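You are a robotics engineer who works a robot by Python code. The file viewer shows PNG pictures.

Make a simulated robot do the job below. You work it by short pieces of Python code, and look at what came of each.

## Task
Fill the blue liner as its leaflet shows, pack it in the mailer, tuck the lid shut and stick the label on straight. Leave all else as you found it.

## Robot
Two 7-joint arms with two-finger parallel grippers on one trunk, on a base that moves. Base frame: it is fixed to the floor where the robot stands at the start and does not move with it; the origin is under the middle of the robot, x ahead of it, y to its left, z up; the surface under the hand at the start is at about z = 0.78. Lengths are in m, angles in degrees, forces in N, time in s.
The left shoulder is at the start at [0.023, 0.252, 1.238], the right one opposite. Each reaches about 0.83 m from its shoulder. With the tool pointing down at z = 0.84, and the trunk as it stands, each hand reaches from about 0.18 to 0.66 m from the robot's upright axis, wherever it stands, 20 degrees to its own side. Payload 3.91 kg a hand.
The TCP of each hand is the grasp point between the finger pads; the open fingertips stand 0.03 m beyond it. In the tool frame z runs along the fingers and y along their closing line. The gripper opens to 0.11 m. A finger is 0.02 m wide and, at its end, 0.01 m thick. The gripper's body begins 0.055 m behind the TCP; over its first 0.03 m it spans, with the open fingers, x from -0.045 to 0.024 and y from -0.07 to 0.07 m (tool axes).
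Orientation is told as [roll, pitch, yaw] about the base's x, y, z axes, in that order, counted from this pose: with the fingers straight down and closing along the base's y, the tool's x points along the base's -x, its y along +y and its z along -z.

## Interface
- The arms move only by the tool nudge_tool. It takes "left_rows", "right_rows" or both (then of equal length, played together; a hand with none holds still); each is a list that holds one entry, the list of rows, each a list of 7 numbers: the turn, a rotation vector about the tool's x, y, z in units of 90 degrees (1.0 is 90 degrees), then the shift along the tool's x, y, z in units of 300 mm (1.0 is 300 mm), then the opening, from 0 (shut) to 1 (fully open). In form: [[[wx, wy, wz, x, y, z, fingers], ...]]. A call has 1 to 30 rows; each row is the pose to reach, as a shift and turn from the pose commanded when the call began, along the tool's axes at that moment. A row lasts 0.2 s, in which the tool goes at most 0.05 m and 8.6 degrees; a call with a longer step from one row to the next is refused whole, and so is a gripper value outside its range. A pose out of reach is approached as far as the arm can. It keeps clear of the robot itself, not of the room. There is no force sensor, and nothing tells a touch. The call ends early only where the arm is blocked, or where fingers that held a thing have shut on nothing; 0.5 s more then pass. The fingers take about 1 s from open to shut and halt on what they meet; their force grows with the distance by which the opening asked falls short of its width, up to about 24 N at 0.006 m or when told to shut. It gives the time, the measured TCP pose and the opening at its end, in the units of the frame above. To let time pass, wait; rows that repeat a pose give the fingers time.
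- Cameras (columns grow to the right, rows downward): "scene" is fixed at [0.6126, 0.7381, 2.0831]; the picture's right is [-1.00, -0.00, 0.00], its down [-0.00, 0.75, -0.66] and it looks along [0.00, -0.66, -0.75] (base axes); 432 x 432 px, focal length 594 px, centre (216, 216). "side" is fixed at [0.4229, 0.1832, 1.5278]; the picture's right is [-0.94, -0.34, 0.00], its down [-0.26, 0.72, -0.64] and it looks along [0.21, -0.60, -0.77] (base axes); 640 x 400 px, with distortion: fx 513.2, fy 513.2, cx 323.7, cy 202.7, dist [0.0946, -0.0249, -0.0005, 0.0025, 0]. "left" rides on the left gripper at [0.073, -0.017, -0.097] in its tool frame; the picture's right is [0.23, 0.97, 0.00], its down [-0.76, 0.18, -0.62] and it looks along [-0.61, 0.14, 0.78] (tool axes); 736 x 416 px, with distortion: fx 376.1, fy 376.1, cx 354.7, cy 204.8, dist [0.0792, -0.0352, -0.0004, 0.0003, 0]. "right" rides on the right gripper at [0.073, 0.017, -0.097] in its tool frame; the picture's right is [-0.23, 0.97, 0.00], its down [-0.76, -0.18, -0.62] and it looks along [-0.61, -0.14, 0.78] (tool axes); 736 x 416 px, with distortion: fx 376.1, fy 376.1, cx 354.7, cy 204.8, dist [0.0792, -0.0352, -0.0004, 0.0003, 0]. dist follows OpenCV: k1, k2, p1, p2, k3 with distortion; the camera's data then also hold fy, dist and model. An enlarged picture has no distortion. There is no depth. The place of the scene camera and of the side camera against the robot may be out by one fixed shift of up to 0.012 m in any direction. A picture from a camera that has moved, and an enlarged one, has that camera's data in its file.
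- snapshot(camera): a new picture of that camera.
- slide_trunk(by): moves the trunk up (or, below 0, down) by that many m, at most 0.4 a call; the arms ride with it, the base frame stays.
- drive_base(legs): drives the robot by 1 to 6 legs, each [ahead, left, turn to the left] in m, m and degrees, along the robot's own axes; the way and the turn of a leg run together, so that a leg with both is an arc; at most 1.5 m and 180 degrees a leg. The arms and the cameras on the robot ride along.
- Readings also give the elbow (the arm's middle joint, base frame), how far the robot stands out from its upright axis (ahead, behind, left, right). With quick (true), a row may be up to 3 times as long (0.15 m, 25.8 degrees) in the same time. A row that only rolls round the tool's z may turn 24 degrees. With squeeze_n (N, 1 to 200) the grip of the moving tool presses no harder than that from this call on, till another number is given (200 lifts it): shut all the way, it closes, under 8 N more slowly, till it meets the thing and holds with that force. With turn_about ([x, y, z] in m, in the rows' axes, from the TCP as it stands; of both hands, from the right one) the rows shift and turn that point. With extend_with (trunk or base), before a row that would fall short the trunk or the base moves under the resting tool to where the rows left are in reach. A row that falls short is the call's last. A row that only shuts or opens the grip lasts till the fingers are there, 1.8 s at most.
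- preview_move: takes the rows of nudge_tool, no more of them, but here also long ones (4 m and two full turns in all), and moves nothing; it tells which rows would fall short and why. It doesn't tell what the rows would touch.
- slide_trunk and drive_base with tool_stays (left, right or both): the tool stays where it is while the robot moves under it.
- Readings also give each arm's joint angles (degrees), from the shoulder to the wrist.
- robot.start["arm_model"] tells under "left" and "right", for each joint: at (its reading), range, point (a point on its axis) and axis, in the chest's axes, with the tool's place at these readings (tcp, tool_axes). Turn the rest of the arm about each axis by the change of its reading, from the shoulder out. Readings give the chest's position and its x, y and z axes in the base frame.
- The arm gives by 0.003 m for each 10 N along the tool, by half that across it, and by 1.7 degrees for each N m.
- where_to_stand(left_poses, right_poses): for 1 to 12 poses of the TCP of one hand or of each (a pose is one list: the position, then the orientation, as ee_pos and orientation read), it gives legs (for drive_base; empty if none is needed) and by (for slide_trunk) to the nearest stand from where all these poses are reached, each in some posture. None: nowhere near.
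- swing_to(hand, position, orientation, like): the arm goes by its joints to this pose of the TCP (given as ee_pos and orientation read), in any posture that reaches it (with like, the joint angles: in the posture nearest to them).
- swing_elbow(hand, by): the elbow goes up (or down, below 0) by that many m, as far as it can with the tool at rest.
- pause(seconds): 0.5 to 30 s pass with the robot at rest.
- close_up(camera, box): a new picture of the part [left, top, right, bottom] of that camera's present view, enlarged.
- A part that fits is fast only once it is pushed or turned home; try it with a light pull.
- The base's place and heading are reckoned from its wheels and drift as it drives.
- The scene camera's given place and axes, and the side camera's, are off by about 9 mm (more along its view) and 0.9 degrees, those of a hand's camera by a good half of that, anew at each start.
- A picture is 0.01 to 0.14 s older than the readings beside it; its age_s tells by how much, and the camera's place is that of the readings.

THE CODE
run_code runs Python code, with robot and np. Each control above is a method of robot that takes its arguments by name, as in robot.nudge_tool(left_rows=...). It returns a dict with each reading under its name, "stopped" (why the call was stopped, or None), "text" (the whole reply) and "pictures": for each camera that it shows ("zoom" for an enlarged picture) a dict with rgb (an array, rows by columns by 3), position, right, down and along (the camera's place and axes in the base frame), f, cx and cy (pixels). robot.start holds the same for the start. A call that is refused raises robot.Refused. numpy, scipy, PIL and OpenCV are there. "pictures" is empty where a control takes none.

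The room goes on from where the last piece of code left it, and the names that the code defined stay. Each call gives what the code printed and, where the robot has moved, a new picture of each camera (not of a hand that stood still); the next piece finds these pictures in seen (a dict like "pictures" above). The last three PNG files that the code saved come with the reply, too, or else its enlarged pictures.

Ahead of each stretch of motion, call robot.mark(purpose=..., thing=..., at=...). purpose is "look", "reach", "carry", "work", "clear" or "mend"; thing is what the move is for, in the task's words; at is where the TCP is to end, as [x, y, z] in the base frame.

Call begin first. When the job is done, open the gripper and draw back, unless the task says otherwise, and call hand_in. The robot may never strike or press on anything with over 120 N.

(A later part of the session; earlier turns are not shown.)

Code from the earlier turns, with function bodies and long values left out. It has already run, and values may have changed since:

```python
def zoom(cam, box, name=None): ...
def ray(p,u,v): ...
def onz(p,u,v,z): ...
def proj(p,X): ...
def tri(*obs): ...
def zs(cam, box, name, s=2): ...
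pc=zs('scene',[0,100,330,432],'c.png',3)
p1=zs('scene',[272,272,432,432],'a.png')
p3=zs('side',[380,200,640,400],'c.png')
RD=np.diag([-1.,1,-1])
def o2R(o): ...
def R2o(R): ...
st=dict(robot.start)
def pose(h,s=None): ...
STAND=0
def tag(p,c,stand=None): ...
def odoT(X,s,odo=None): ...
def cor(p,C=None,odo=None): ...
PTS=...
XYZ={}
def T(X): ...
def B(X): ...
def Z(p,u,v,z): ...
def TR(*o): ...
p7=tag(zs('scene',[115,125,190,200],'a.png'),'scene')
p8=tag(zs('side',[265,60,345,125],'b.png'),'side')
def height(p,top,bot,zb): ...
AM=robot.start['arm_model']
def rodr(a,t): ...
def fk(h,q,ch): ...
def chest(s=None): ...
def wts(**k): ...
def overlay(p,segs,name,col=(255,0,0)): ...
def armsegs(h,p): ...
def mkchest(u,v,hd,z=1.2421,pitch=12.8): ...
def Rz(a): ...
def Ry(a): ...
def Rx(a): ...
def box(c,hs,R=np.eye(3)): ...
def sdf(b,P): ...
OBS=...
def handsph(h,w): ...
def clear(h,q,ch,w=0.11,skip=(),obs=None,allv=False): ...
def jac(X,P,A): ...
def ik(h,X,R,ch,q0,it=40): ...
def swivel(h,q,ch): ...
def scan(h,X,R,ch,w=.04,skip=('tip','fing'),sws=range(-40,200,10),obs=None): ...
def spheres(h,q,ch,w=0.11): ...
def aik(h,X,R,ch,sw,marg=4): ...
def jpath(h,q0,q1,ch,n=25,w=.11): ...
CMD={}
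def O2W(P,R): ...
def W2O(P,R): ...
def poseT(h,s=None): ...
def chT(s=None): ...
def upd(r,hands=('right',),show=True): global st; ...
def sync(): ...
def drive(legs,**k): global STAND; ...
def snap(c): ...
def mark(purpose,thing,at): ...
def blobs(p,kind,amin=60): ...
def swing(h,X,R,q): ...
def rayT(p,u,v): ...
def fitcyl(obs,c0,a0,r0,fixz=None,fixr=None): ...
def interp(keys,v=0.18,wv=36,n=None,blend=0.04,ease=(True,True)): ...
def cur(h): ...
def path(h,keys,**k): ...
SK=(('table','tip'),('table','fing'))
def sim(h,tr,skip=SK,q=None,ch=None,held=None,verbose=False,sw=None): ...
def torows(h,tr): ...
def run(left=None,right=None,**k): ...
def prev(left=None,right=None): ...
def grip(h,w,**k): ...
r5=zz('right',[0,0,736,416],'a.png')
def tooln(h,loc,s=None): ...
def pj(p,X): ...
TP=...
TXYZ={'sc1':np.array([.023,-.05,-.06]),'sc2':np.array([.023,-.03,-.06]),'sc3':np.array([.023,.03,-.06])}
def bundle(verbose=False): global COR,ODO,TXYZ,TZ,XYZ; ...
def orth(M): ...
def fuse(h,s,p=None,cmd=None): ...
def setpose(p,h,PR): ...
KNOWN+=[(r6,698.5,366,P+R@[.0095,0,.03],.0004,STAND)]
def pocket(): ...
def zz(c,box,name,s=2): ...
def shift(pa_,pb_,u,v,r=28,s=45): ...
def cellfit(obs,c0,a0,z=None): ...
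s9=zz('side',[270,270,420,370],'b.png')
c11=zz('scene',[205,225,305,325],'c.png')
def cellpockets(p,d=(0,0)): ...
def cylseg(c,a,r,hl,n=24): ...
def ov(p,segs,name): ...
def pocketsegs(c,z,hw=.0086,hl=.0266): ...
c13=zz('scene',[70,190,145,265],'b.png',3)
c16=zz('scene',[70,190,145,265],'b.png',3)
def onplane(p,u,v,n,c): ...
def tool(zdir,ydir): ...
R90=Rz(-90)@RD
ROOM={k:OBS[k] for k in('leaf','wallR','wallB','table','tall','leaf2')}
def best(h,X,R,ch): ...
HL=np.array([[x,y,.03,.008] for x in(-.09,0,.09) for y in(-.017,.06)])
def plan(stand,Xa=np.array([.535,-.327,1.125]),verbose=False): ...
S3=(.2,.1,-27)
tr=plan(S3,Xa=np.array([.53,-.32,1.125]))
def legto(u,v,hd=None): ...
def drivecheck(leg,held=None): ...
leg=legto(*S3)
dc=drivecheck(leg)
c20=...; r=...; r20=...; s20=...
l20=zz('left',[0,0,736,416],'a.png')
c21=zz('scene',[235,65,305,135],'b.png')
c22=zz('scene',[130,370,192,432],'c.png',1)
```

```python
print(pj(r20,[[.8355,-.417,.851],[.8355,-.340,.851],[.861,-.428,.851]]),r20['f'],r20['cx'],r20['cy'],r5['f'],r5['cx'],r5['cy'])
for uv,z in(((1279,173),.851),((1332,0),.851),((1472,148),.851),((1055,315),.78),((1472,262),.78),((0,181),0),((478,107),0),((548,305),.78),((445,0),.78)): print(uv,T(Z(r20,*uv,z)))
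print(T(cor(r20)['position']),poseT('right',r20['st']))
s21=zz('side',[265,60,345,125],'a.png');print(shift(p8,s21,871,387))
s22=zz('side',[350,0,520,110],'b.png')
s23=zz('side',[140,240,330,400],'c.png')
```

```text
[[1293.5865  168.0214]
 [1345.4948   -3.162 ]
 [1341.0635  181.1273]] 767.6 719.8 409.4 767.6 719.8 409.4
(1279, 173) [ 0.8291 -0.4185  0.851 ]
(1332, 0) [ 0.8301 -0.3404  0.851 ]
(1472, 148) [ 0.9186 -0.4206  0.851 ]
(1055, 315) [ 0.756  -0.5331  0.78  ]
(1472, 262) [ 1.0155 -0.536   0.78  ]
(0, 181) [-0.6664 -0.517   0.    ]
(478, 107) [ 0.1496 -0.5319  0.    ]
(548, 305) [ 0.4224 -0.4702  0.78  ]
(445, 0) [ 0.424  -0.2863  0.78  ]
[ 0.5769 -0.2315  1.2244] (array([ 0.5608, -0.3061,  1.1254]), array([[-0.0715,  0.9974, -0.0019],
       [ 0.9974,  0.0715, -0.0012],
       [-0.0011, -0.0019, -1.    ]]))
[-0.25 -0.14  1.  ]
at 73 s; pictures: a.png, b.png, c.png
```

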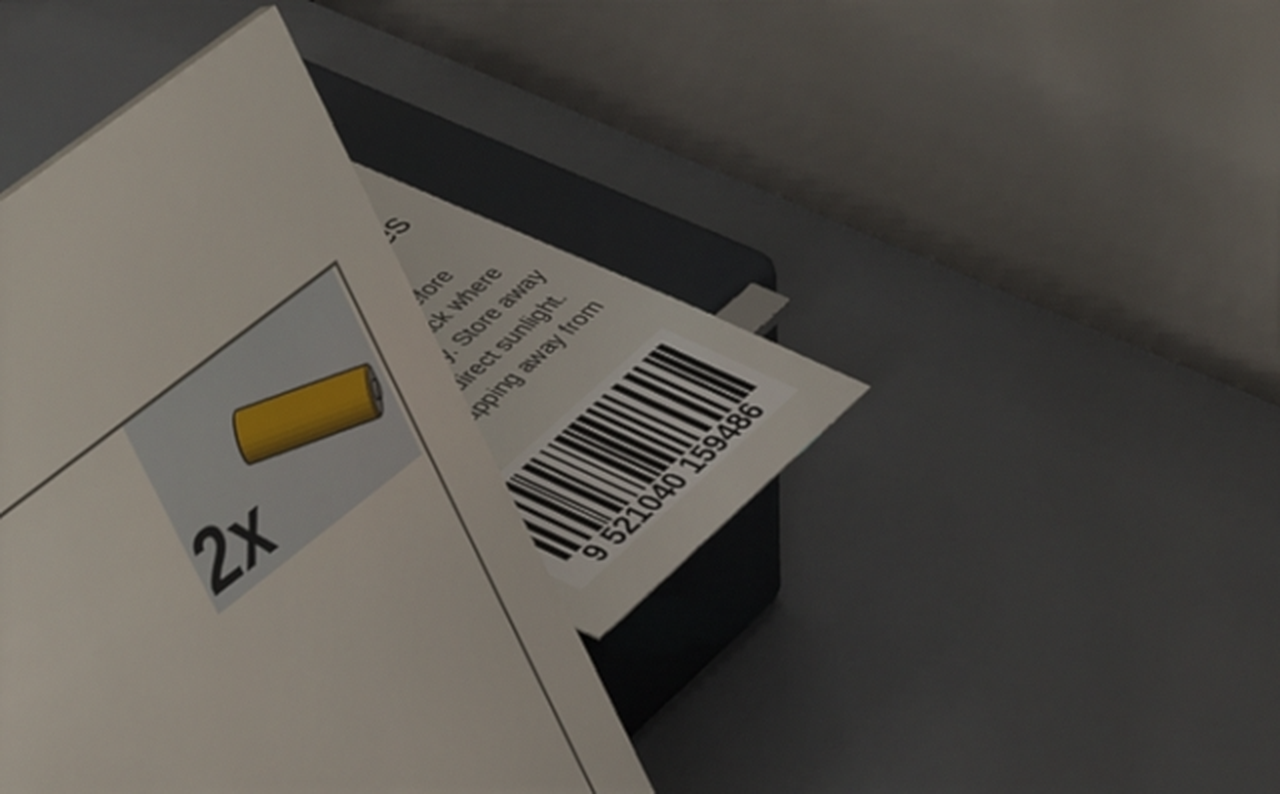

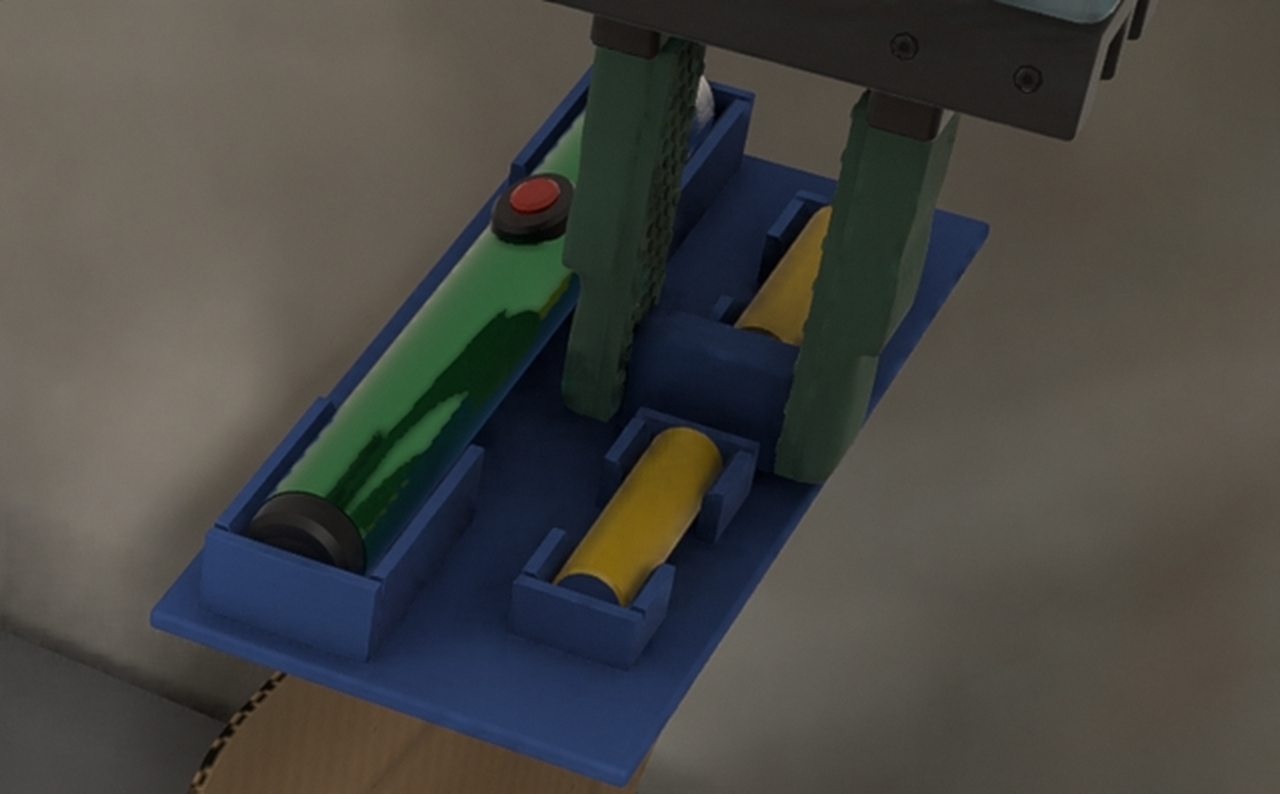

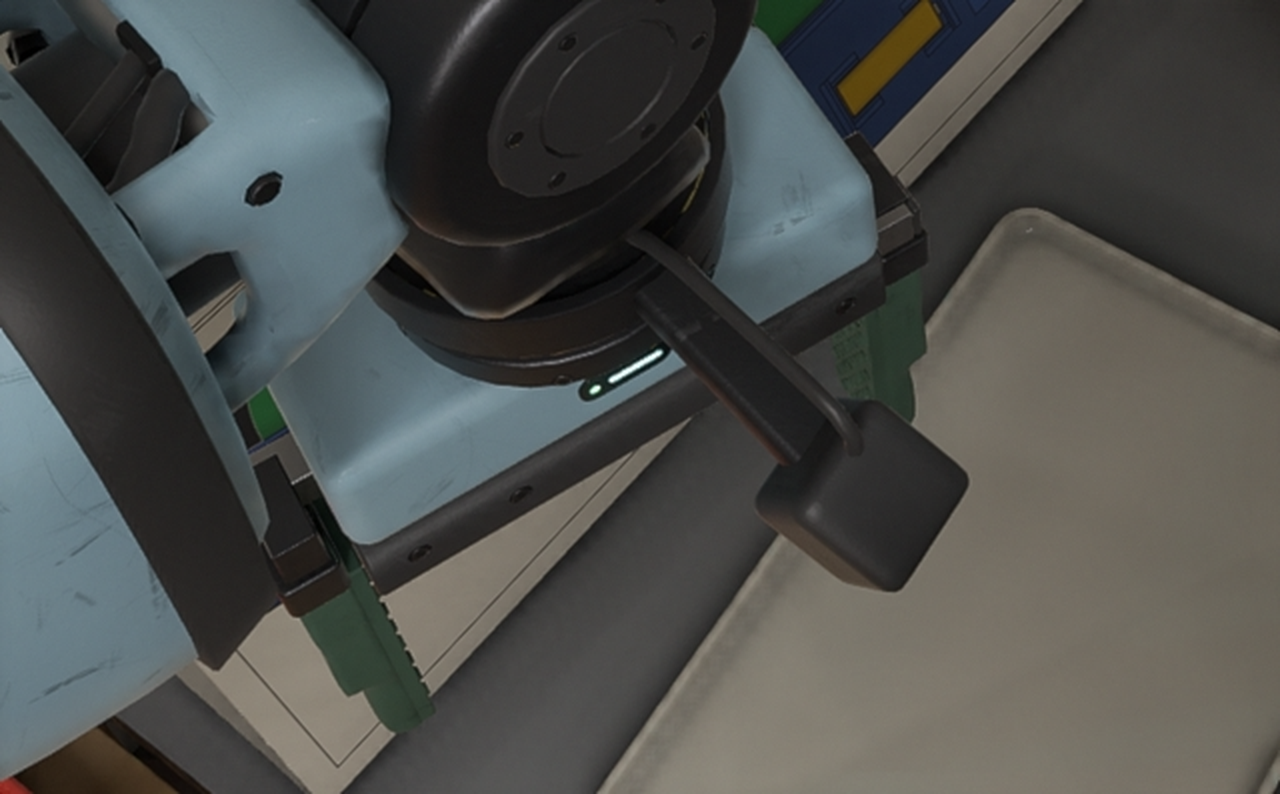

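```python
print(s20['position'],s20['along'],c20['position'],c20['along'])
XYZ['labelFR']=B([.8355,-.417,.851]);XYZ['peelR']=B([.861,-.428,.851])
P,R=pose('left',s23['st'])
for uv,y in(((420,552),.0458),((520,493),.0251),((845,305),-.0458)): KNOWN.append((s23,*uv,P+R@[.0225,y,-.0628],.001,STAND))
P,R=pose('left',l20['st'])
for uv,y in(((120,585),-.0458),((453,629),-.0251),((1128,719),.0251),((1361,750),.0458)): KNOWN.append((l20,*uv,P+R@[.0225,y,-.0628],.0004,STAND))
TP['sc1']=[o for o in TP['sc1'] if o[0] is not s20]+[(s22,1027,78)];TP['sc2']=[o for o in TP['sc2'] if o[0] is not s20]+[(s22,903,46)]
bundle();bundle();bundle(True)
for h in AM: print(poseT(h)[0],R2o(poseT(h)[1]),clear(h,st[h+'_joint angles'],chT(),allv=True)[:3])
```

```text
[0.4229 0.1832 1.5278] [ 0.2147 -0.6024 -0.7688] [0.6126 0.7381 2.0831] [ 0.0029 -0.6644 -0.7473]
scene [-0.43    0.77    0.5693] [ 0.0002 -0.0001  0.0032]
side [ 0.0968 -0.0053 -0.0954] [0.0027 0.012  0.0133]
left [ 0.0639 -0.3725 -0.0901] [-0.001   0.0013  0.0052]
right [ 0.5443 -0.0263  0.3388] [ 0.0036  0.0003 -0.0023]
TZ 0.7801387311879642 [ 0.0003 -0.0016  0.0171] 55.579472075067685
scene [-0.4353  0.7086  0.3905] [0.0016 0.0001 0.0025]
side [ 0.1114 -0.1692 -0.276 ] [0.0045 0.0125 0.0127]
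left [-0.0789 -0.3361  0.0542] [-0.001   0.001   0.0052]
right [0.4875 0.0237 0.1825] [ 0.0035  0.0002 -0.0023]
TZ 0.7801816895268575 [-0.0016 -0.0035  0.0234] 50.29230231658373
FLtop [ 0.4812 -0.2005  0.8509] [0.4 0.6 0.3 0.7]
FRtop [ 0.4818 -0.4533  0.8466] [1.2 0.9 0.3]
FLbot [ 0.4799 -0.2006  0.7816] [0.5 1.6 0.2]
BLbot [ 0.6215 -0.2006  0.7803] [0.7 0.2 0.7]
BLtop [ 0.6208 -0.1979  0.8488] [0.6 0.7 0.6]
notch [ 0.4822 -0.3261  0.836 ] [0.1 0.4]
leafTR [ 0.8005 -0.234   1.0416] [0.2 0.2]
leafBR [ 0.6492 -0.2225  0.786 ] [0.1 0.2 0.1]
leafTL [0.8237 0.1867 1.0416] [0.4 0.3]
leafBLin [0.6746 0.1851 0.7896] [0.4 0.1 0.1 0.3 0.1]
leafmid [ 0.6639 -0.015   0.7903] [0.2 0.2 0.5 0.3 0.9]
leafblue [ 0.6701 -0.0243  0.8019] [0.3 0.3 0.6 0.3 0.9]
leafblue2 [0.7006 0.1763 0.8367] [0.3 0.2 0.3]
leafblue3 [ 0.7127 -0.0262  0.8769] [0.8 0.7]
foot [0.8631 0.1847 0.7824] [0.3 0.3]
cellA [0.5216 0.1151 0.7914] [0.4 0.1 1.  0.1]
button [0.5782 0.0209 0.8075] [0.3 0.2 0.5 0.2 0.1 0.2 0.3]
tableFR [ 0.4273 -0.5292  0.7796] [0.7 0.4]
tableFL [0.4253 0.2087 0.7784] [0.2 0.8]
cellB [ 0.5213 -0.0259  0.7926] [1.1 0.8 0.3 0.4 2.1]
pbut [ 0.696  -0.138   0.8569] [0.3 0.  0.2 0.  0. ]
pcell [ 0.6737 -0.1553  0.8188] [0.3 0.  0.1 0.1]
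pcell1 [ 0.6777 -0.076   0.8194] [0.1 0.3 0.1 0. ]
pbut2 [0.7106 0.0594 0.8635] [0.1 0.1 0.2 0.7]
lb4 [0.6724 0.0207 0.8013] [0.4 0.3 0.2 0.7 0.3]
cellBm [ 0.527  -0.0034  0.7878] [0.6 0.3 0.3]
l1 [ 0.9304 -0.1104  0.7928] [0. 0.]
l2 [ 0.9539 -0.1126  0.7928] [0.1 0. ]
l3 [ 0.9321 -0.0927  0.793 ] [0.5 0.3]
l4 [ 0.9351 -0.0929  0.7929] [0.4 0.3]
l5 [ 0.9518 -0.0944  0.793 ] [0.2 0.1]
l6 [ 0.9549 -0.0948  0.7927] [0.2 0.1]
l7 [ 0.9337 -0.0685  0.7931] [0. 0.]
l8 [ 0.9366 -0.0687  0.7931] [0.1 0.1]
l9 [ 0.9539 -0.0702  0.7928] [0.2 0.2]
l10 [ 0.9568 -0.0705  0.7928] [0.1 0.1]
l11 [ 0.9741 -0.0808  0.7976] [0.1 0. ]
l12 [ 1.0063 -0.0833  0.7981] [0.1 0.1]
labelFR [ 0.8321 -0.4122  0.8544] [0.1 0.1 0.1]
peelR [ 0.8562 -0.4241  0.8544] [0.2 0.7]
sc1 [ 0.0225 -0.0459 -0.0628] [0.  0.3 0.2 0.3 0.4 0.1 0.3 0.3 0.3 0.5 0. ]
sc2 [ 0.0226 -0.0252 -0.0629] [0.  0.1 0.1 0.4 0.2 0.1 0.1 0.3 0.8 0.4 0.1]
sc3 [ 0.0226  0.0251 -0.0629] [0.1 0.3 0.2 0.4 0.4 0.2 0.8 0.7]
tail [ 0.0869 -0.0009  0.0245] [1.  0.6 0.4 1. ]
tbut [-0.0235  0.0014  0.0126] [0.  0.3 0.3]
sc4 [ 0.0226  0.0458 -0.0628] [0.  0.4 0.1]
known right [-0.1 -0.4]
known right [ 0.1 -0. ]
known right [-0.8  0.1]
known right [-0.7  0.4]
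known left [-0.3  0.8]
known left [-0.2  1.2]
known left [-1.4  0.7]
known left [-1.2  1.3]
known side [ 0.5 -2.2]
known scene [ 0.4 -1.4]
known scene [-0.7 -0.6]
known right [ 0.8 -0.1]
known side [0.  0.6]
known side [0.3 0.7]
known side [0.2 0.6]
known left [-0.  -0.2]
known left [ 0.1 -0.2]
known left [ 0.2 -0.1]
known left [ 0.4 -0.1]
scene [-0.4353  0.7086  0.3905] [0.0016 0.0001 0.0025]
side [ 0.1114 -0.1692 -0.276 ] [0.0045 0.0125 0.0127]
left [-0.0789 -0.3361  0.0542] [-0.001   0.001   0.0052]
right [0.4875 0.0237 0.1825] [ 0.0035  0.0002 -0.0023]
TZ 0.7801816897782257 [-0.0016 -0.0035  0.0234] 50.29230231658158
[0.5772 0.1334 0.9931] [  0.       0.     -21.4885] [(0.048, 'tall', 'elb'), (0.144, 'leaf', 'tip'), (0.166, 'redtray', 'tip')]
[ 0.5643 -0.3075  1.1255] [ -0.1     -0.1    -84.7885] [(0.038, 'wallR', 'elb'), (0.049, 'lid', 'tip'), (0.111, 'lid2', 'tip')]
at 73 s; pictures: none, as the robot has not moved
```

```python
def handsph(h,w):
    o=[('flange',np.array([0,0,-.14]),.04),('flange',np.array([0,0,-.115]),.035)]
    sg=1 if h=='right' else -1
    o+=[('cam',np.array([.084,.02*sg,-.11]),.023),('cam',np.array([.055,.013*sg,-.12]),.012)]
    for y in(-.015,.015):
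        for z in(-.075,-.09): o.append(('body',np.array([-.034,y,z]),.012))
    for y in(-.048,-.032,-.016,0,.016,.032,.048):
        for x in(-.015,.015):
            for z in(-.063,-.09): o.append(('body',np.array([x,y,z]),.01))
    for s in(-1,1):
        o.append(('carr',np.array([0,s*(w/2+.004),-.05]),.014))
        for z in(-.03,-.018,-.006):
            for x in(-.005,.005): o.append(('fing',np.array([x,s*(w/2+.007),z]),.007))
        for x in(-.005,.005): o+=[('tip',np.array([x,s*(w/2+.005),.025]),.005),('fing',np.array([x,s*(w/2+.005),.015]),.0055),('fing',np.array([x,s*(w/2+.005),.006]),.0055)]
    return o
for h in AM: CMD[h]=pose(h,(r20 if h=='right' else l20)['st'])
PM=np.array([.538,-.327,.8195])
tr=path('right',[([.532,-.327,1.095],R90,0,.08),([.535,-.327,.897],R90,0)],v=.12,blend=.07)
sim('right',tr,held=HL);prev(right=tr)
r=run(right=tr)
s24=zz('side',[335,90,515,280],'a.png')
c24=zz('scene',[215,130,315,240],'b.png')
r24=zz('right',[0,0,736,416],'c.png')
def rect(u0,u1,v0,v1,z): return [[u0,v0,z],[u1,v0,z],[u1,v1,z],[u0,v1,z],[u0,v0,z]]
LIN=np.array(rect(-.096,.096,-.023,.067,.0338))
for p,n in((s24,'a.png'),(c24,'b.png'),(r24,'c.png')): ov(p,[tooln('right',LIN,p['st']),rect(.4835,.619,-.445,-.209,.848)],n)
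```

```text
right rows 15 min (0.009, 'mailer', 'held') at 13 sw [79, 79, 79, 79, 79, 78, 77, 76, 76, 75, 74, 73, 72, 72, 72] 72 q [ 102.   43. -115.   97.  -94.   64.  -57.] err 0
every row is in reach
right t 75.7 [ 0.5335 -0.3271  0.8969] [  0.1   0.  -89.9] w 0.0309 q [101.6, 43.3, -115.0, 96.5, -94.0, 64.4, -57.4] sw 72 (0.017, 'mailer', 'tip')
  err mm [-1.5 -0.1 -0.1] deg [ 0.   -0.1   0.11]
at 76 s; pictures: scene, right, side, a.png, b.png, c.png
```

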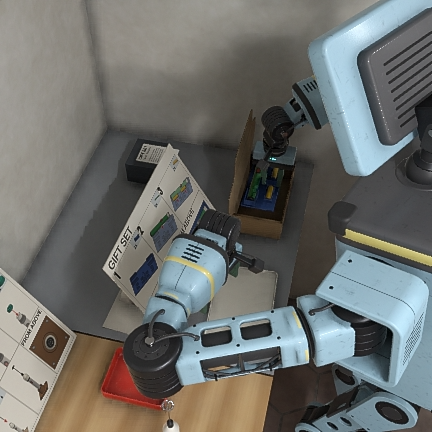

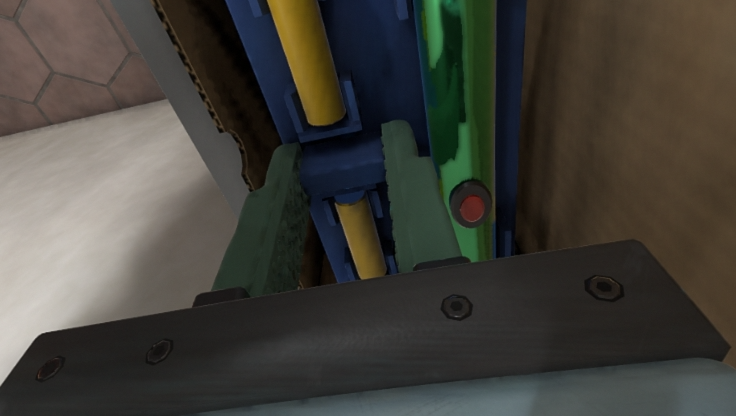

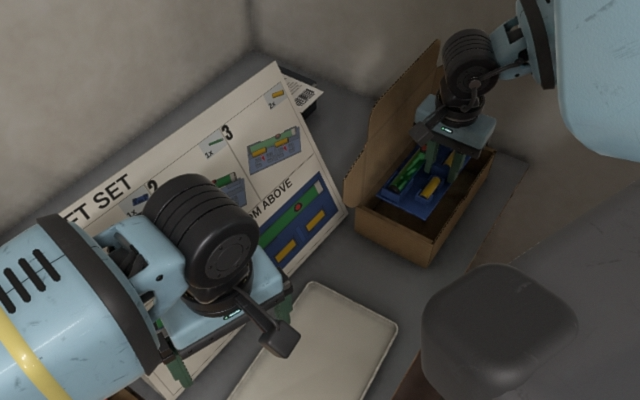

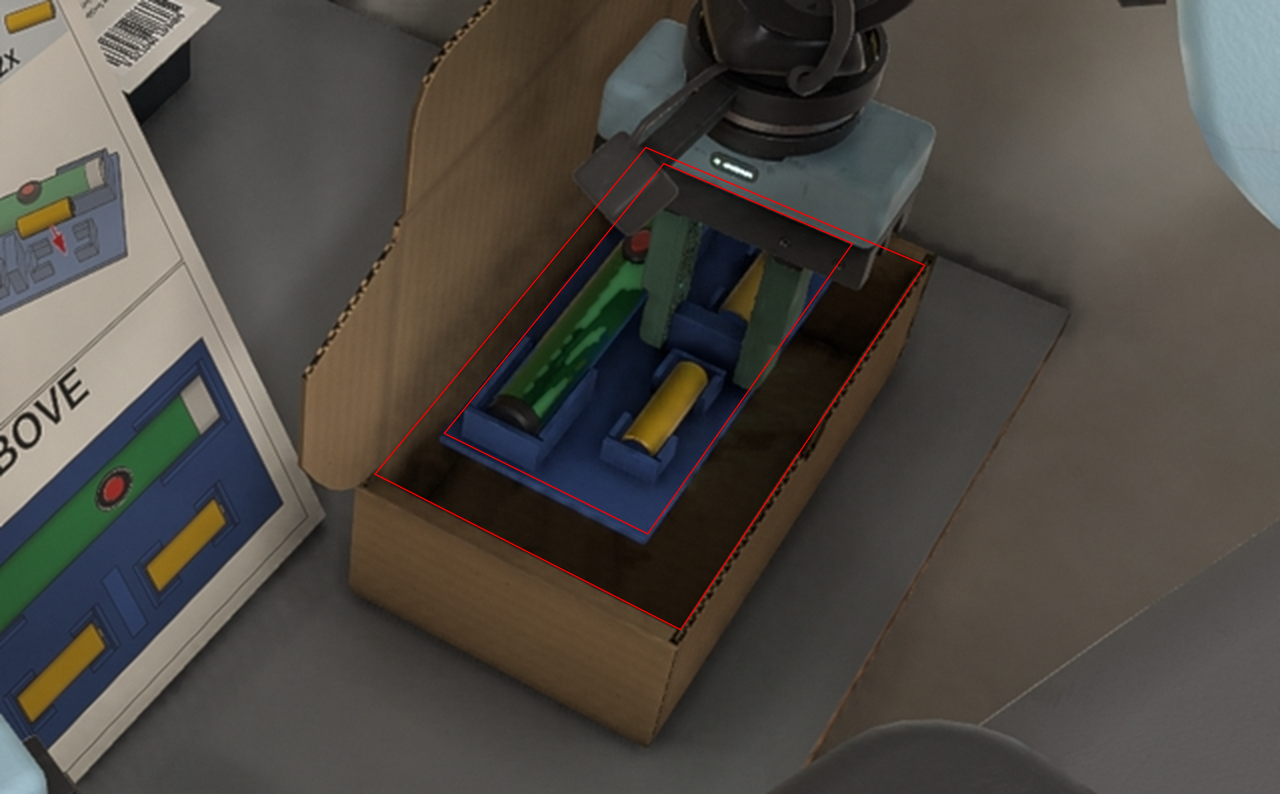

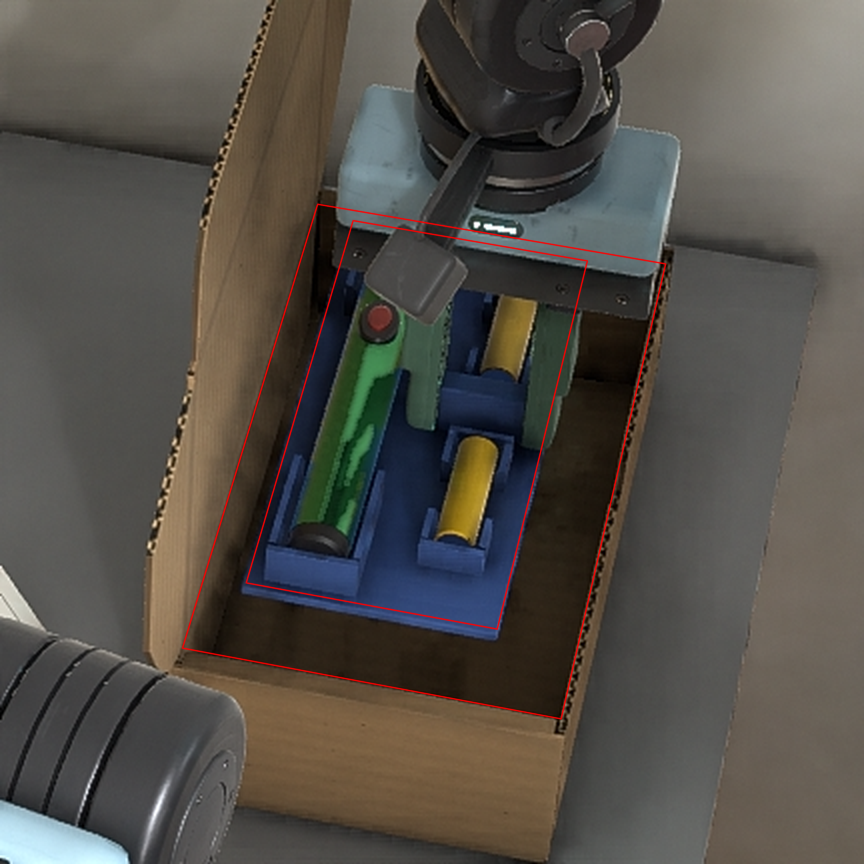

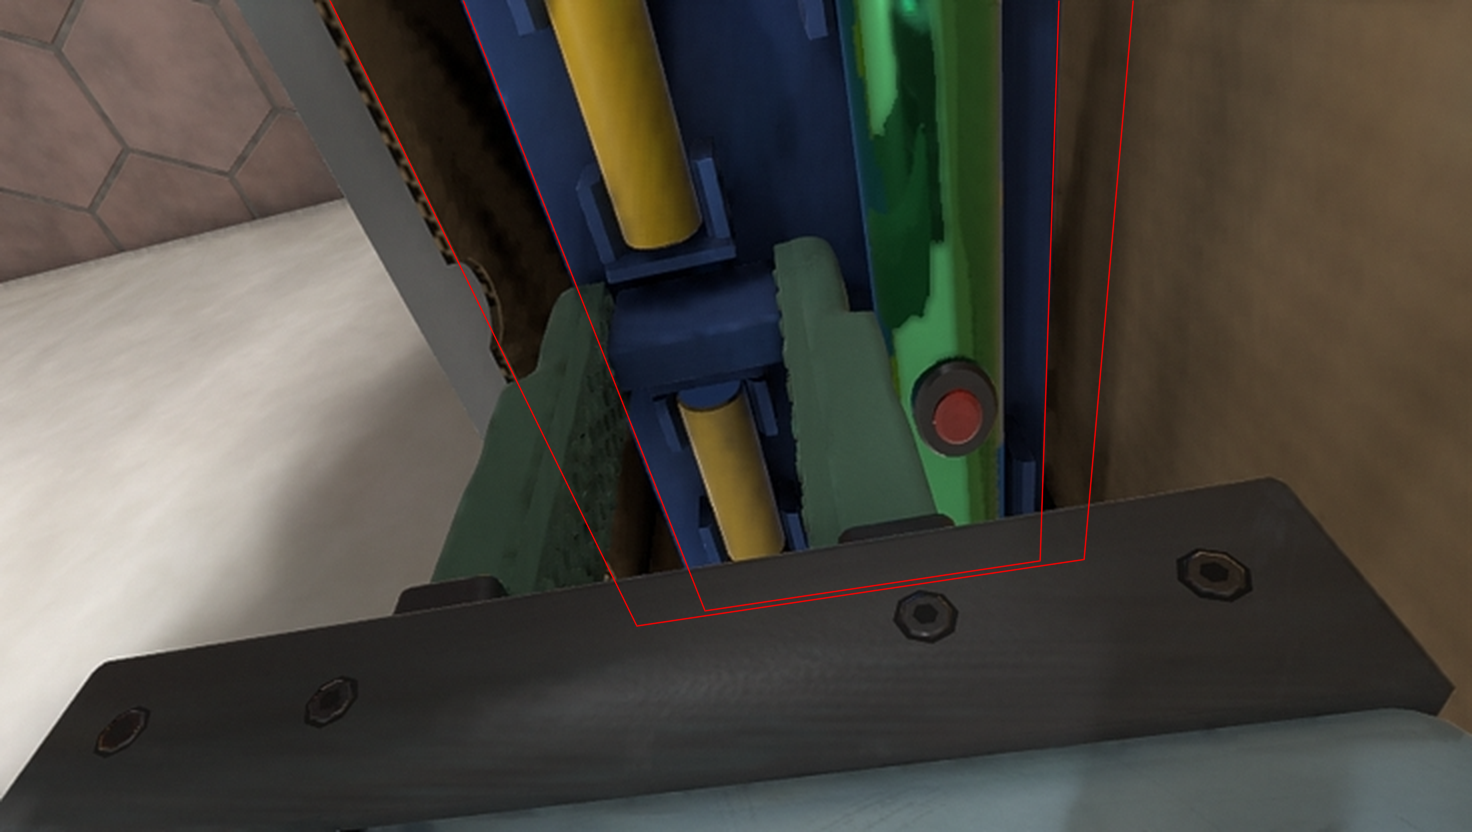

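```python
r=run(right=path('right',[([.539,-.3272,.835],R90,0,.08),([.539,-.3272,.8182],R90,0,.03)]))
r25=zz('right',[0,0,736,416],'a.png')
s25=zz('side',[335,90,515,280],'b.png')
print(poseT('right',r25['st'])[0],shift(r24,r25,680,265),shift(s24,s25,677,638))
```

```text
right t 77.7 [ 0.5383 -0.3277  0.8196] [  0.   -0.1 -89.9] w 0.0309 q [92.5, 38.4, -115.7, 87.0, -97.5, 57.8, -59.1] sw 70 (-0.039, 'mailer', 'fing')
  err mm [-0.7 -0.5  1.4] deg [-0.1  -0.    0.11]
[ 0.5385 -0.3271  0.8194] [-0.44 -0.01  0.97] [-0.01  0.05  1.  ]
at 78 s; pictures: scene, right, side, a.png, b.png
```

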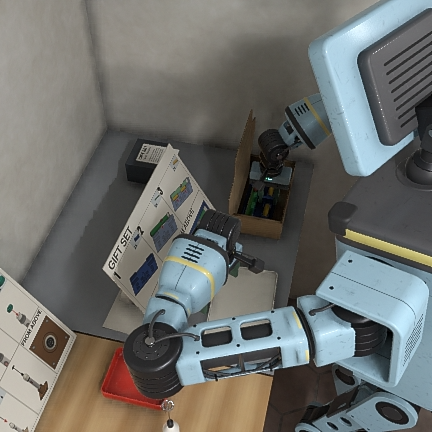

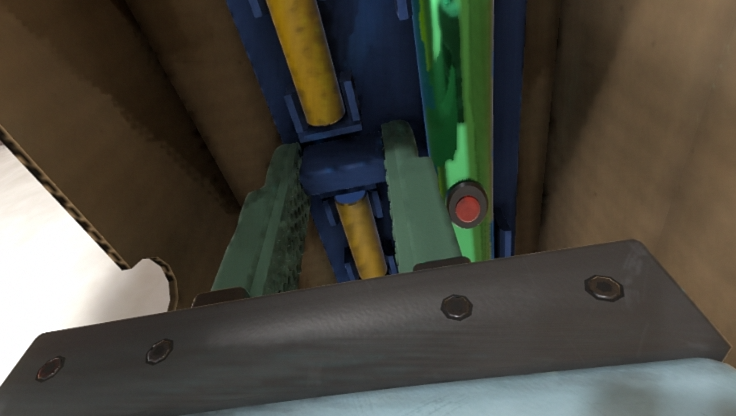

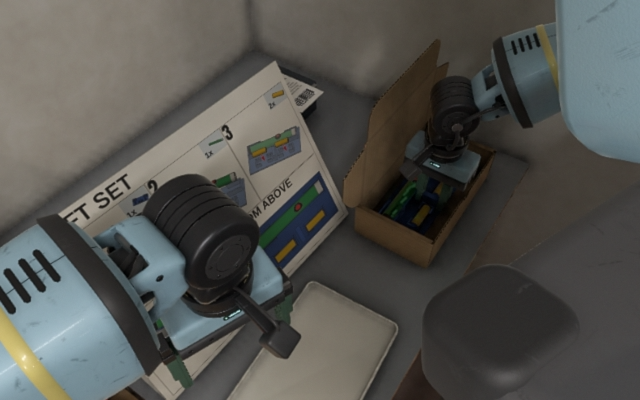

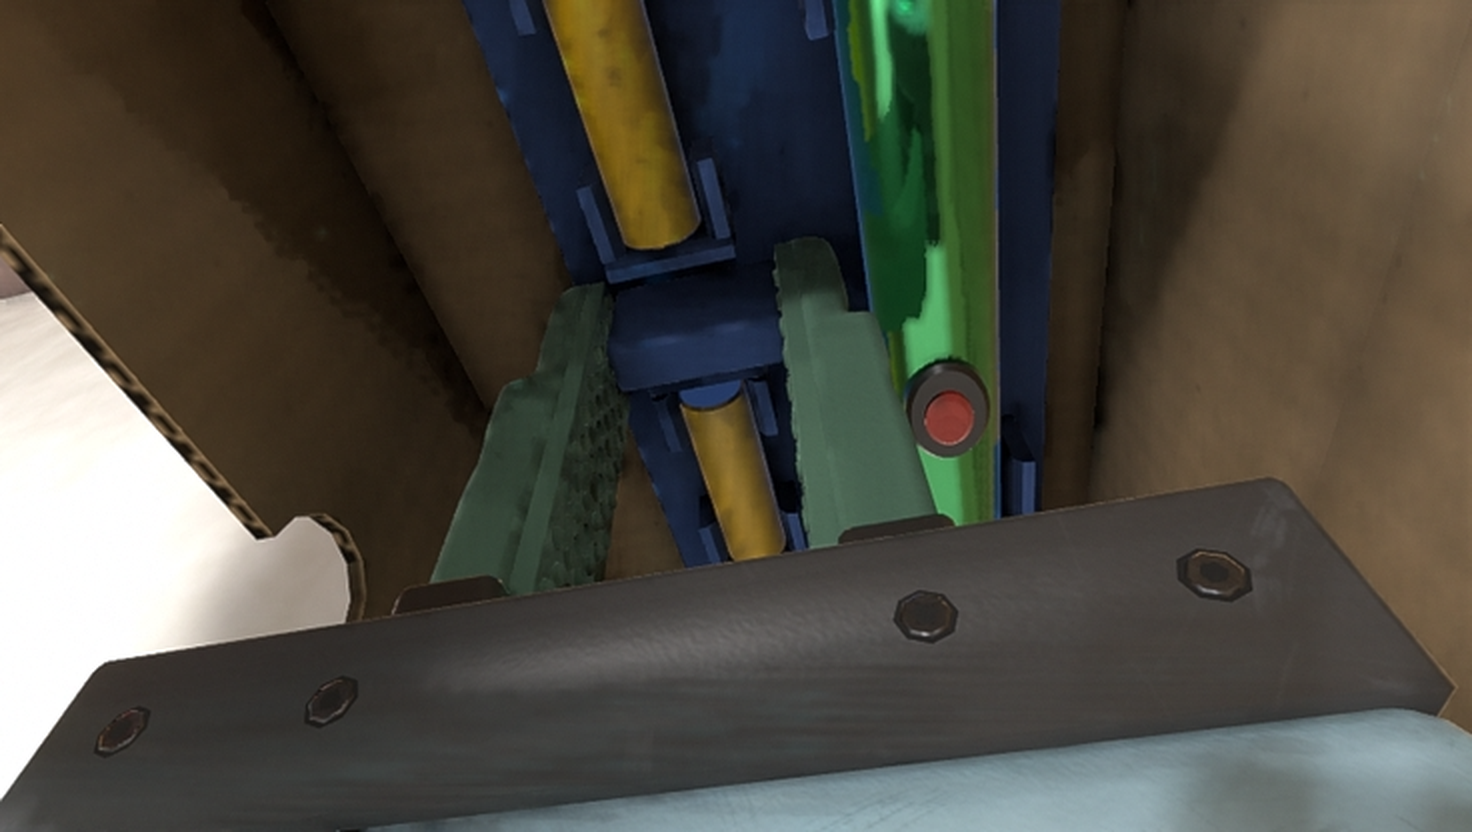

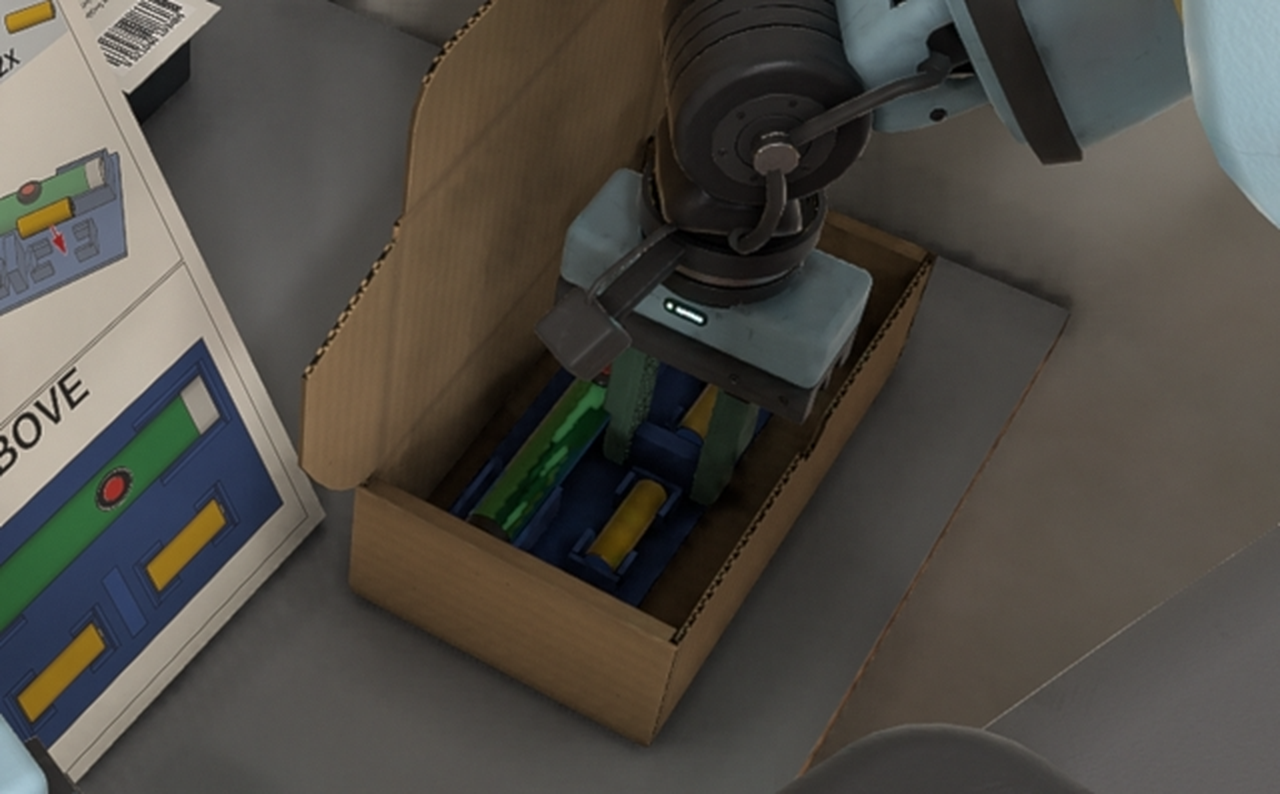

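```python
print([T(Z(p,u,v,0)) for p,u,v in((p3,455,519),(p3,930,792),(p1,360,195),(r20,478,107),(r24,345,199))])
HU,HZ,LL,FL=.6203,.8485,.1355,.058;VL,VR,VC=-.2135,-.4405,-.327
def lidframe(a): return np.array([HU,VC,HZ]),Ry(-a)     # local x: outer normal, y: v, z: along lid
def panels(a=0,pl=0,pr=0,ph=0):
    O,R=lidframe(a);o={}
    o['lid']=(O,R,np.array([[-.1135,0],[.1135,0],[.1135,LL],[-.1135,LL]]))
    o['tuck']=(O+R@[0,0,LL],R@Ry(-ph),np.array([[-.112,0],[.112,0],[.1095,.046],[.101,FL],[-.101,FL],[-.1095,.046]]))
    f=np.array([[0,.006],[.021,.008],[.035,.02],[.047,.036],[.06,.06],[.06,.108],[.004,.129],[0,.129]])
    o['fL']=(O+R@[0,.1135,0],R@Rz(pl),f);o['fR']=(O+R@[0,-.1135,0],R@Rz(-pr),f*[-1,1])
    return o
def outl(pn): return [O+np.c_[np.zeros(len(f)+1),np.vstack([f,f[:1]])]@R.T for O,R,f in pn.values()]
def setmailer(*a,**k):
    for n in('lid','lid2','flaps'): OBS.pop(n,None)
    for n,(O,R,f) in panels(*a,**k).items():
        lo,hi=f.min(0),f.max(0)
        if n[0]=='f': hi[1]=.12
        OBS[n]=box(O+R@np.r_[0,(lo+hi)/2],np.r_[.0014,(hi-lo)/2],R)
setmailer();OBS['wallR']=ROOM['wallR']=box([0.5,-.541-.5,1],[3,.5,2]);OBS['mailer']=box([.551,-.327,.814],[.071,.127,.0345])
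def flapR(psi,tilt,r=.038,z=.937):
    R=Rz(-psi)@Rx(tilt)@R90;tip=np.array([HU,VR,z])+Rz(-psi)@[0,-r,0];return tip-.03*R[:,2],R
P1,R1=flapR(0,-4)
t1=path('right',[([.537,-.327,.86],R90,.039,.1),([.535,-.34,.92],R90,.036),([.54,-.455,1.005],R1,.03),(P1+[-.012,0.002,.05],R1,.026,.12),(P1+[0,0.002,.045],R1,.026,.06)],v=.16,blend=.05)
SKM=SK+(('mailer','tip'),('mailer','fing'),('mailer','carr'))
q=sim('right',t1,skip=SKM,verbose=True)
for psi,tilt in((0,-4),(15,-4),(30,-3),(45,-1),(60,3),(75,9),(90,16),(105,23),(120,29),(135,35)):
    setmailer(pr=psi);P,R=flapR(psi,tilt);q,e=ik('right',P,R,chT(),q)
    print(psi,np.round(q),round(swivel('right',q,chT())),e,clear('right',q,chT(),.005,(('fR','tip'),('fR','fing')),allv=True)[:3])
```

```text
[array([ 0.4625, -0.5419,  0.    ]), array([ 0.0842, -0.5416,  0.    ]), array([ 0.2267, -0.541 ,  0.    ]), array([ 0.1569, -0.5433,  0.    ]), array([-0.0315, -0.5445,  0.    ])]
[ 0.5389 -0.3272  0.8197] [  92.   38. -116.   87.  -98.   58.  -59.] 70 (0.022, 'lid', 'body') 0
[ 0.5384 -0.3271  0.8316] [  94.   39. -116.   88.  -97.   59.  -59.] 71 (0.023, 'lid', 'body') 0
[ 0.5375 -0.3273  0.8497] [  96.   40. -115.   91.  -97.   61.  -58.] 71 (0.023, 'lid', 'body') 0
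[ 0.5366 -0.3302  0.8737] [  98.   42. -115.   93.  -95.   63.  -58.] 72 (0.024, 'lid', 'body') 0
[ 0.5356 -0.3368  0.9027] [ 101.   44. -114.   95.  -94.   66.  -59.] 73 (0.023, 'wallR', 'elb') 0
[ 0.5355 -0.3505  0.9261] [ 104.   46. -113.   96.  -92.   68.  -61.] 73 (0.018, 'wallR', 'elb') 0
[ 0.5365 -0.3739  0.945 ] [ 106.   48. -113.   95.  -91.   70.  -65.] 74 (0.013, 'wallR', 'elb') 0
[ 0.5375 -0.3984  0.9632] [ 108.   49. -112.   93.  -89.   72.  -69.] 74 (0.01, 'wallR', 'elb') 0
[ 0.5386 -0.423   0.9813] [ 110.   50. -112.   90.  -88.   74.  -72.] 75 (0.007, 'wallR', 'elb') 0
[ 0.5414 -0.446   0.9983] [ 111.   51. -112.   87.  -87.   76.  -76.] 75 (0.006, 'wallR', 'elb') 0
[ 0.5544 -0.4586  1.0072] [ 111.   49. -111.   82.  -86.   77.  -79.] 75 (0.01, 'wallR', 'elb') 0
[ 0.5757 -0.4652  1.0112] [ 111.   45. -110.   76.  -85.   78.  -83.] 75 (0.014, 'wallR', 'fore') 0
[ 0.597  -0.4711  1.0147] [ 110.   41. -110.   68.  -83.   78.  -86.] 75 (0.012, 'wallR', 'fore') 0
[ 0.6123 -0.4741  1.0146] [ 109.   38. -109.   63.  -83.   79.  -88.] 74 (0.013, 'wallR', 'fore') 0
[ 0.6194 -0.4744  1.0123] [ 108.   37. -109.   60.  -82.   79.  -89.] 74 (0.014, 'wallR', 'fore') 0
[ 0.6203 -0.4744  1.0119] [ 108.   37. -109.   60.  -82.   79.  -90.] 74 (0.014, 'wallR', 'fore') 0
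right rows 16 min (0.006, 'wallR', 'elb') at 9 sw [70, 71, 73, 74, 75, 75, 75, 74] 74 q [ 108.   37. -109.   60.  -82.   79.  -90.] err 0
0 [ 103.   35. -110.   57.  -83.   74.  -90.] 73 0 [(0.008, 'tuck', 'body'), (0.014, 'wallR', 'wrist'), (0.024, 'lid', 'fing')]
15 [ 104.   37. -110.   60.  -83.   75.  -74.] 72 0 [(0.008, 'tuck', 'body'), (0.013, 'wallR', 'fore'), (0.023, 'lid', 'fing')]
30 [ 105.   38. -111.   62.  -82.   75.  -59.] 72 0 [(0.009, 'tuck', 'body'), (0.011, 'wallR', 'fore'), (0.024, 'lid', 'fing')]
45 [ 105.   41. -111.   65.  -81.   74.  -43.] 73 0 [(0.008, 'wallR', 'fore'), (0.012, 'tuck', 'body'), (0.025, 'lid', 'fing')]
60 [ 105.   44. -110.   71.  -81.   71.  -27.] 73 0 [(0.005, 'wallR', 'fore'), (0.017, 'tuck', 'body'), (0.028, 'lid', 'tip')]
75 [ 106.   49. -111.   79.  -83.   64.   -8.] 74 0 [(0.005, 'wallR', 'fore'), (0.027, 'tuck', 'body'), (0.028, 'lid', 'tip')]
90 [ 107.   54. -112.   89.  -91.   56.   15.] 74 0 [(0.001, 'wallR', 'elb'), (0.028, 'lid', 'tip'), (0.032, 'fR', 'carr')]
105 [ 108.   55. -115.   98. -106.   52.   44.] 74 0 [(-0.003, 'wallR', 'elb'), (0.026, 'lid', 'tip'), (0.029, 'fR', 'carr')]
120 [ 107.   54. -115.  104. -122.   56.   73.] 74 0 [(0.0, 'wallR', 'elb'), (0.021, 'lid', 'tip'), (0.025, 'tuck', 'body')]
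135 [ 105.   49. -114.  105. -133.   67.   96.] 74 0 [(0.011, 'tuck', 'body'), (0.011, 'wallR', 'elb'), (0.014, 'lid', 'tip')]
at 78 s; pictures: none, as the robot has not moved
```

```python
def setshift(d):
    global VL,VR,VC
    VL,VR,VC=-.2135+d,-.4405+d,-.327+d;setmailer();OBS['mailer']=box([.551,VC,.814],[.071,.127,.0345])
def flapL(psi,tilt,r=.038,z=.937,flip=False):
    R=Rz(psi)@Rx(-tilt)@(R90 if flip else Rz(90)@RD);tip=np.array([HU,VL,z])+Rz(psi)@[0,r,0];return tip-.03*R[:,2],R
for d in(.045,):
    setshift(d);q=np.array([103,35,-110,57,-83,74,-90.])
    for psi,tilt in((0,0),(30,2),(60,8),(90,18),(105,24),(120,29),(135,35)):
        setmailer(pr=psi);P,R=flapR(psi,tilt);q,e=ik('right',P,R,chT(),q)
        print(d,psi,np.round(q),round(swivel('right',q,chT())),e,clear('right',q,chT(),.005,(('fR','tip'),('fR','fing')),allv=True)[:3])
    for flip in(True,):
      for psi,tilt in((0,20),(0,40),(30,35),(60,35),(90,35),(90,50),(105,35),(120,35),(120,50)):
        setmailer(pl=psi);P,R=flapL(psi,tilt,flip=flip)
        print('L',flip,psi,tilt,[(o[0],o[1],o[2][0]) for o in scan('left',P,R,chT(),.005,sws=(70,90,110))])
setshift(0)
```

```text
0.045 0 [ 104.   36. -109.   63.  -81.   74.  -85.] 74 0 [(0.014, 'tuck', 'body'), (0.027, 'lid', 'fing'), (0.035, 'fR', 'carr')]
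0.045 30 [ 105.   40. -110.   71.  -80.   72.  -53.] 74 0 [(0.017, 'tuck', 'body'), (0.028, 'lid', 'fing'), (0.03, 'wallR', 'fore')]
0.045 60 [ 106.   47. -111.   82.  -82.   65.  -19.] 74 0 [(0.016, 'wallR', 'elb'), (0.026, 'tuck', 'body'), (0.028, 'lid', 'tip')]
0.045 90 [ 108.   53. -114.   97.  -97.   54.   26.] 74 0 [(0.002, 'wallR', 'elb'), (0.028, 'lid', 'tip'), (0.031, 'fR', 'carr')]
0.045 105 [ 108.   53. -115.  104. -113.   53.   54.] 74 0 [(0.001, 'wallR', 'elb'), (0.026, 'lid', 'tip'), (0.029, 'fR', 'carr')]
0.045 120 [ 107.   50. -115.  108. -125.   60.   80.] 74 0 [(0.007, 'wallR', 'elb'), (0.021, 'lid', 'tip'), (0.025, 'tuck', 'body')]
0.045 135 [ 104.   44. -114.  109. -134.   72.  102.] 75 0 [(0.011, 'tuck', 'body'), (0.014, 'lid', 'tip'), (0.022, 'wallR', 'elb')]
L True 0 20 [(70, (0.03, 'fL', 'carr'), [108, 13, -113, 92, 91, -48, 10]), (90, (0.03, 'fL', 'carr'), [94, 17, -95, 92, 79, -63, 8]), (110, (0.03, 'fL', 'carr'), [80, 16, -77, 92, 67, -77, 4])]
L True 0 40 [(70, (0.028, 'fL', 'carr'), [106, 23, -117, 101, 72, -25, 21]), (90, (0.028, 'fL', 'carr'), [90, 27, -97, 101, 69, -40, 11]), (110, (0.028, 'fL', 'carr'), [73, 26, -76, 101, 63, -55, 3])]
L True 30 35 [(70, (0.028, 'fL', 'carr'), [107, 14, -117, 108, 48, -50, 77]), (90, (0.028, 'fL', 'carr'), [92, 19, -100, 108, 45, -62, 63]), (110, (0.028, 'fL', 'carr'), [75, 19, -82, 108, 39, -73, 50])]
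L True 60 35 [(70, (0.028, 'fL', 'carr'), [107, 1, -115, 103, 51, -71, 108]), (90, (0.028, 'fL', 'carr'), [92, 5, -101, 103, 42, -83, 96]), (110, (0.028, 'fL', 'carr'), [77, 6, -86, 103, 30, -93, 83])]
L True 90 35 [(70, (0.028, 'fL', 'carr'), [105, -13, -114, 85, 64, -85, 126]), (90, (0.028, 'fL', 'carr'), [92, -9, -101, 85, 49, -97, 118]), (110, (0.028, 'fL', 'carr'), [79, -8, -87, 85, 33, -106, 108])]
L True 90 50 [(70, (0.03, 'fL', 'carr'), [101, -18, -117, 85, 51, -96, 132]), (90, (0.03, 'fL', 'carr'), [88, -13, -105, 85, 35, -105, 122])]
L True 105 35 [(90, (0.028, 'fL', 'carr'), [92, -16, -100, 72, 54, -101, 126]), (110, (0.028, 'fL', 'carr'), [80, -16, -87, 72, 36, -109, 117])]
L True 120 35 []
L True 120 50 []
at 78 s; pictures: none, as the robot has not moved
```

```python
for d in(0,.045):
    setshift(d)
    P,R=flapR(0,-2);print([(o[0],o[1][0],o[2][0][5]) for o in scan('right',P+[0,0,.045],R,chT(),.02,sws=(75,90,105,120,135,150),obs=ROOM)])
    for sw in(135,150):
        q=[a for a in aik('right',P,R,chT(),sw,0) if a[5]>0 and a[1]<90]
        if not q: print('none',aik('right',P,R,chT(),sw,0));continue
        q=q[0]
        for psi,tilt in((0,-2),(30,0),(45,2),(60,8),(75,13),(90,18),(105,24),(120,29),(135,35)):
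            setmailer(pr=psi);P_,R_=flapR(psi,tilt);q,e=ik('right',P_,R_,chT(),q)
            print(d,psi,np.round(q),round(swivel('right',q,chT())),e,clear('right',q,chT(),.005,obs=ROOM))
setshift(0)
```

```text
[(75, 0.006, -79), (90, 0.006, -87), (105, 0.006, -94), (120, 0.006, -101), (135, 0.006, -107)]
0 0 [  73.   27.  -37.   55. -136.  102. -102.] 135 0 (0.007, 'wallR', 'wrist')
0 30 [  68.   28.  -30.   62. -138.  106.  -72.] 139 0 (0.004, 'wallR', 'wrist')
0 45 [  65.   28.  -26.   66. -139.  108.  -56.] 142 0 (0.005, 'wallR', 'wrist')
0 60 [  59.   29.  -19.   74. -138.  107.  -41.] 146 0 (0.003, 'wallR', 'wrist')
0 75 [  53.   29.  -13.   82. -139.  105.  -26.] 149 0 (0.014, 'wallR', 'wrist')
0 90 [  47.   27.   -9.   91. -144.  103.  -10.] 152 0 (0.037, 'wallR', 'wrist')
0 105 [  42.   24.   -8.   99. -152.  100.    5.] 155 0 (0.06, 'wallR', 'body')
0 120 [  39.   20.   -9.  104. -164.   99.   20.] 157 0 (0.076, 'wallR', 'cam')
0 135 [  44.   32.  -29.  106. -164.   95.   52.] 137 0.00023349897559350055 (0.087, 'wallR', 'elb')
0 0 [  70.   21.  -22.   55. -151.  106. -108.] 150 0 (0.007, 'wallR', 'wrist')
0 30 [  65.   21.  -14.   62. -154.  111.  -79.] 156 0 (0.005, 'wallR', 'wrist')
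0 45 [  62.   20.  -10.   66. -156.  113.  -65.] 160 0 (0.005, 'wallR', 'wrist')
0 60 [  57.   18.   -2.   74. -156.  113.  -52.] 165 0 (0.004, 'wallR', 'wrist')
0 75 [  52.   16.    3.   82. -158.  113.  -38.] 170 0 (0.015, 'wallR', 'wrist')
0 90 [  47.   12.    7.   91. -163.  110.  -25.] 174 0 (0.038, 'wallR', 'wrist')
0 105 [  42.   13.    3.   99. -164.  104.   -6.] 170 0 (0.06, 'wallR', 'body')
0 120 [  39.   20.   -9.  104. -164.   99.   20.] 157 0 (0.076, 'wallR', 'cam')
0 135 [  44.   32.  -29.  106. -164.   95.   52.] 137 0.00023377235191604704 (0.087, 'wallR', 'elb')
[(75, 0.04, -79), (90, 0.039, -87), (105, 0.04, -96), (120, 0.045, -103), (135, 0.051, -110)]
0.045 0 [  70.   27.  -37.   65. -135.  106.  -94.] 135 0 (0.051, 'wallR', 'wrist')
0.045 30 [  65.   27.  -30.   71. -138.  110.  -65.] 140 0 (0.049, 'wallR', 'wrist')
0.045 45 [  62.   26.  -26.   75. -139.  111.  -50.] 143 0 (0.049, 'wallR', 'wrist')
0.045 60 [  56.   26.  -19.   82. -139.  110.  -35.] 148 0 (0.047, 'wallR', 'wrist')
0.045 75 [  50.   25.  -14.   89. -141.  108.  -20.] 151 0 (0.059, 'wallR', 'wrist')
0.045 90 [  45.   23.  -11.   97. -147.  106.   -6.] 154 0 (0.082, 'wallR', 'wrist')
0.045 105 [  40.   20.  -10.  104. -156.  103.    9.] 157 0 (0.105, 'wallR', 'body')
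0.045 120 [  39.   21.  -16.  108. -164.  101.   28.] 153 0 (0.121, 'wallR', 'cam')
0.045 135 [  47.   32.  -37.  109. -164.   98.   60.] 134 0.00024378796616908842 (0.088, 'wallR', 'elb')
0.045 0 [  66.   20.  -22.   65. -150.  111. -101.] 150 0 (0.052, 'wallR', 'wrist')
0.045 30 [  61.   19.  -15.   71. -154.  115.  -73.] 156 0.0016223085675671374 (0.049, 'wallR', 'wrist')
0.045 45 [  59.   20.  -15.   75. -151.  115.  -57.] 156 0.010234716634097623 (0.05, 'wallR', 'wrist')
0.045 60 [  54.   19.   -8.   82. -151.  115.  -43.] 160 0.0006189360931052184 (0.048, 'wallR', 'wrist')
0.045 75 [  49.   16.   -3.   89. -154.  114.  -29.] 165 0 (0.06, 'wallR', 'wrist')
0.045 90 [  44.   13.   -0.   97. -160.  111.  -16.] 169 0 (0.082, 'wallR', 'wrist')
0.045 105 [  39.   13.   -3.  104. -164.  106.    1.] 167 0 (0.105, 'wallR', 'body')
0.045 120 [  39.   21.  -16.  108. -164.  101.   28.] 153 0 (0.121, 'wallR', 'cam')
0.045 135 [  47.   32.  -37.  109. -164.   98.   60.] 134 0.00024378508250237656 (0.088, 'wallR', 'elb')
at 78 s; pictures: none, as the robot has not moved
```

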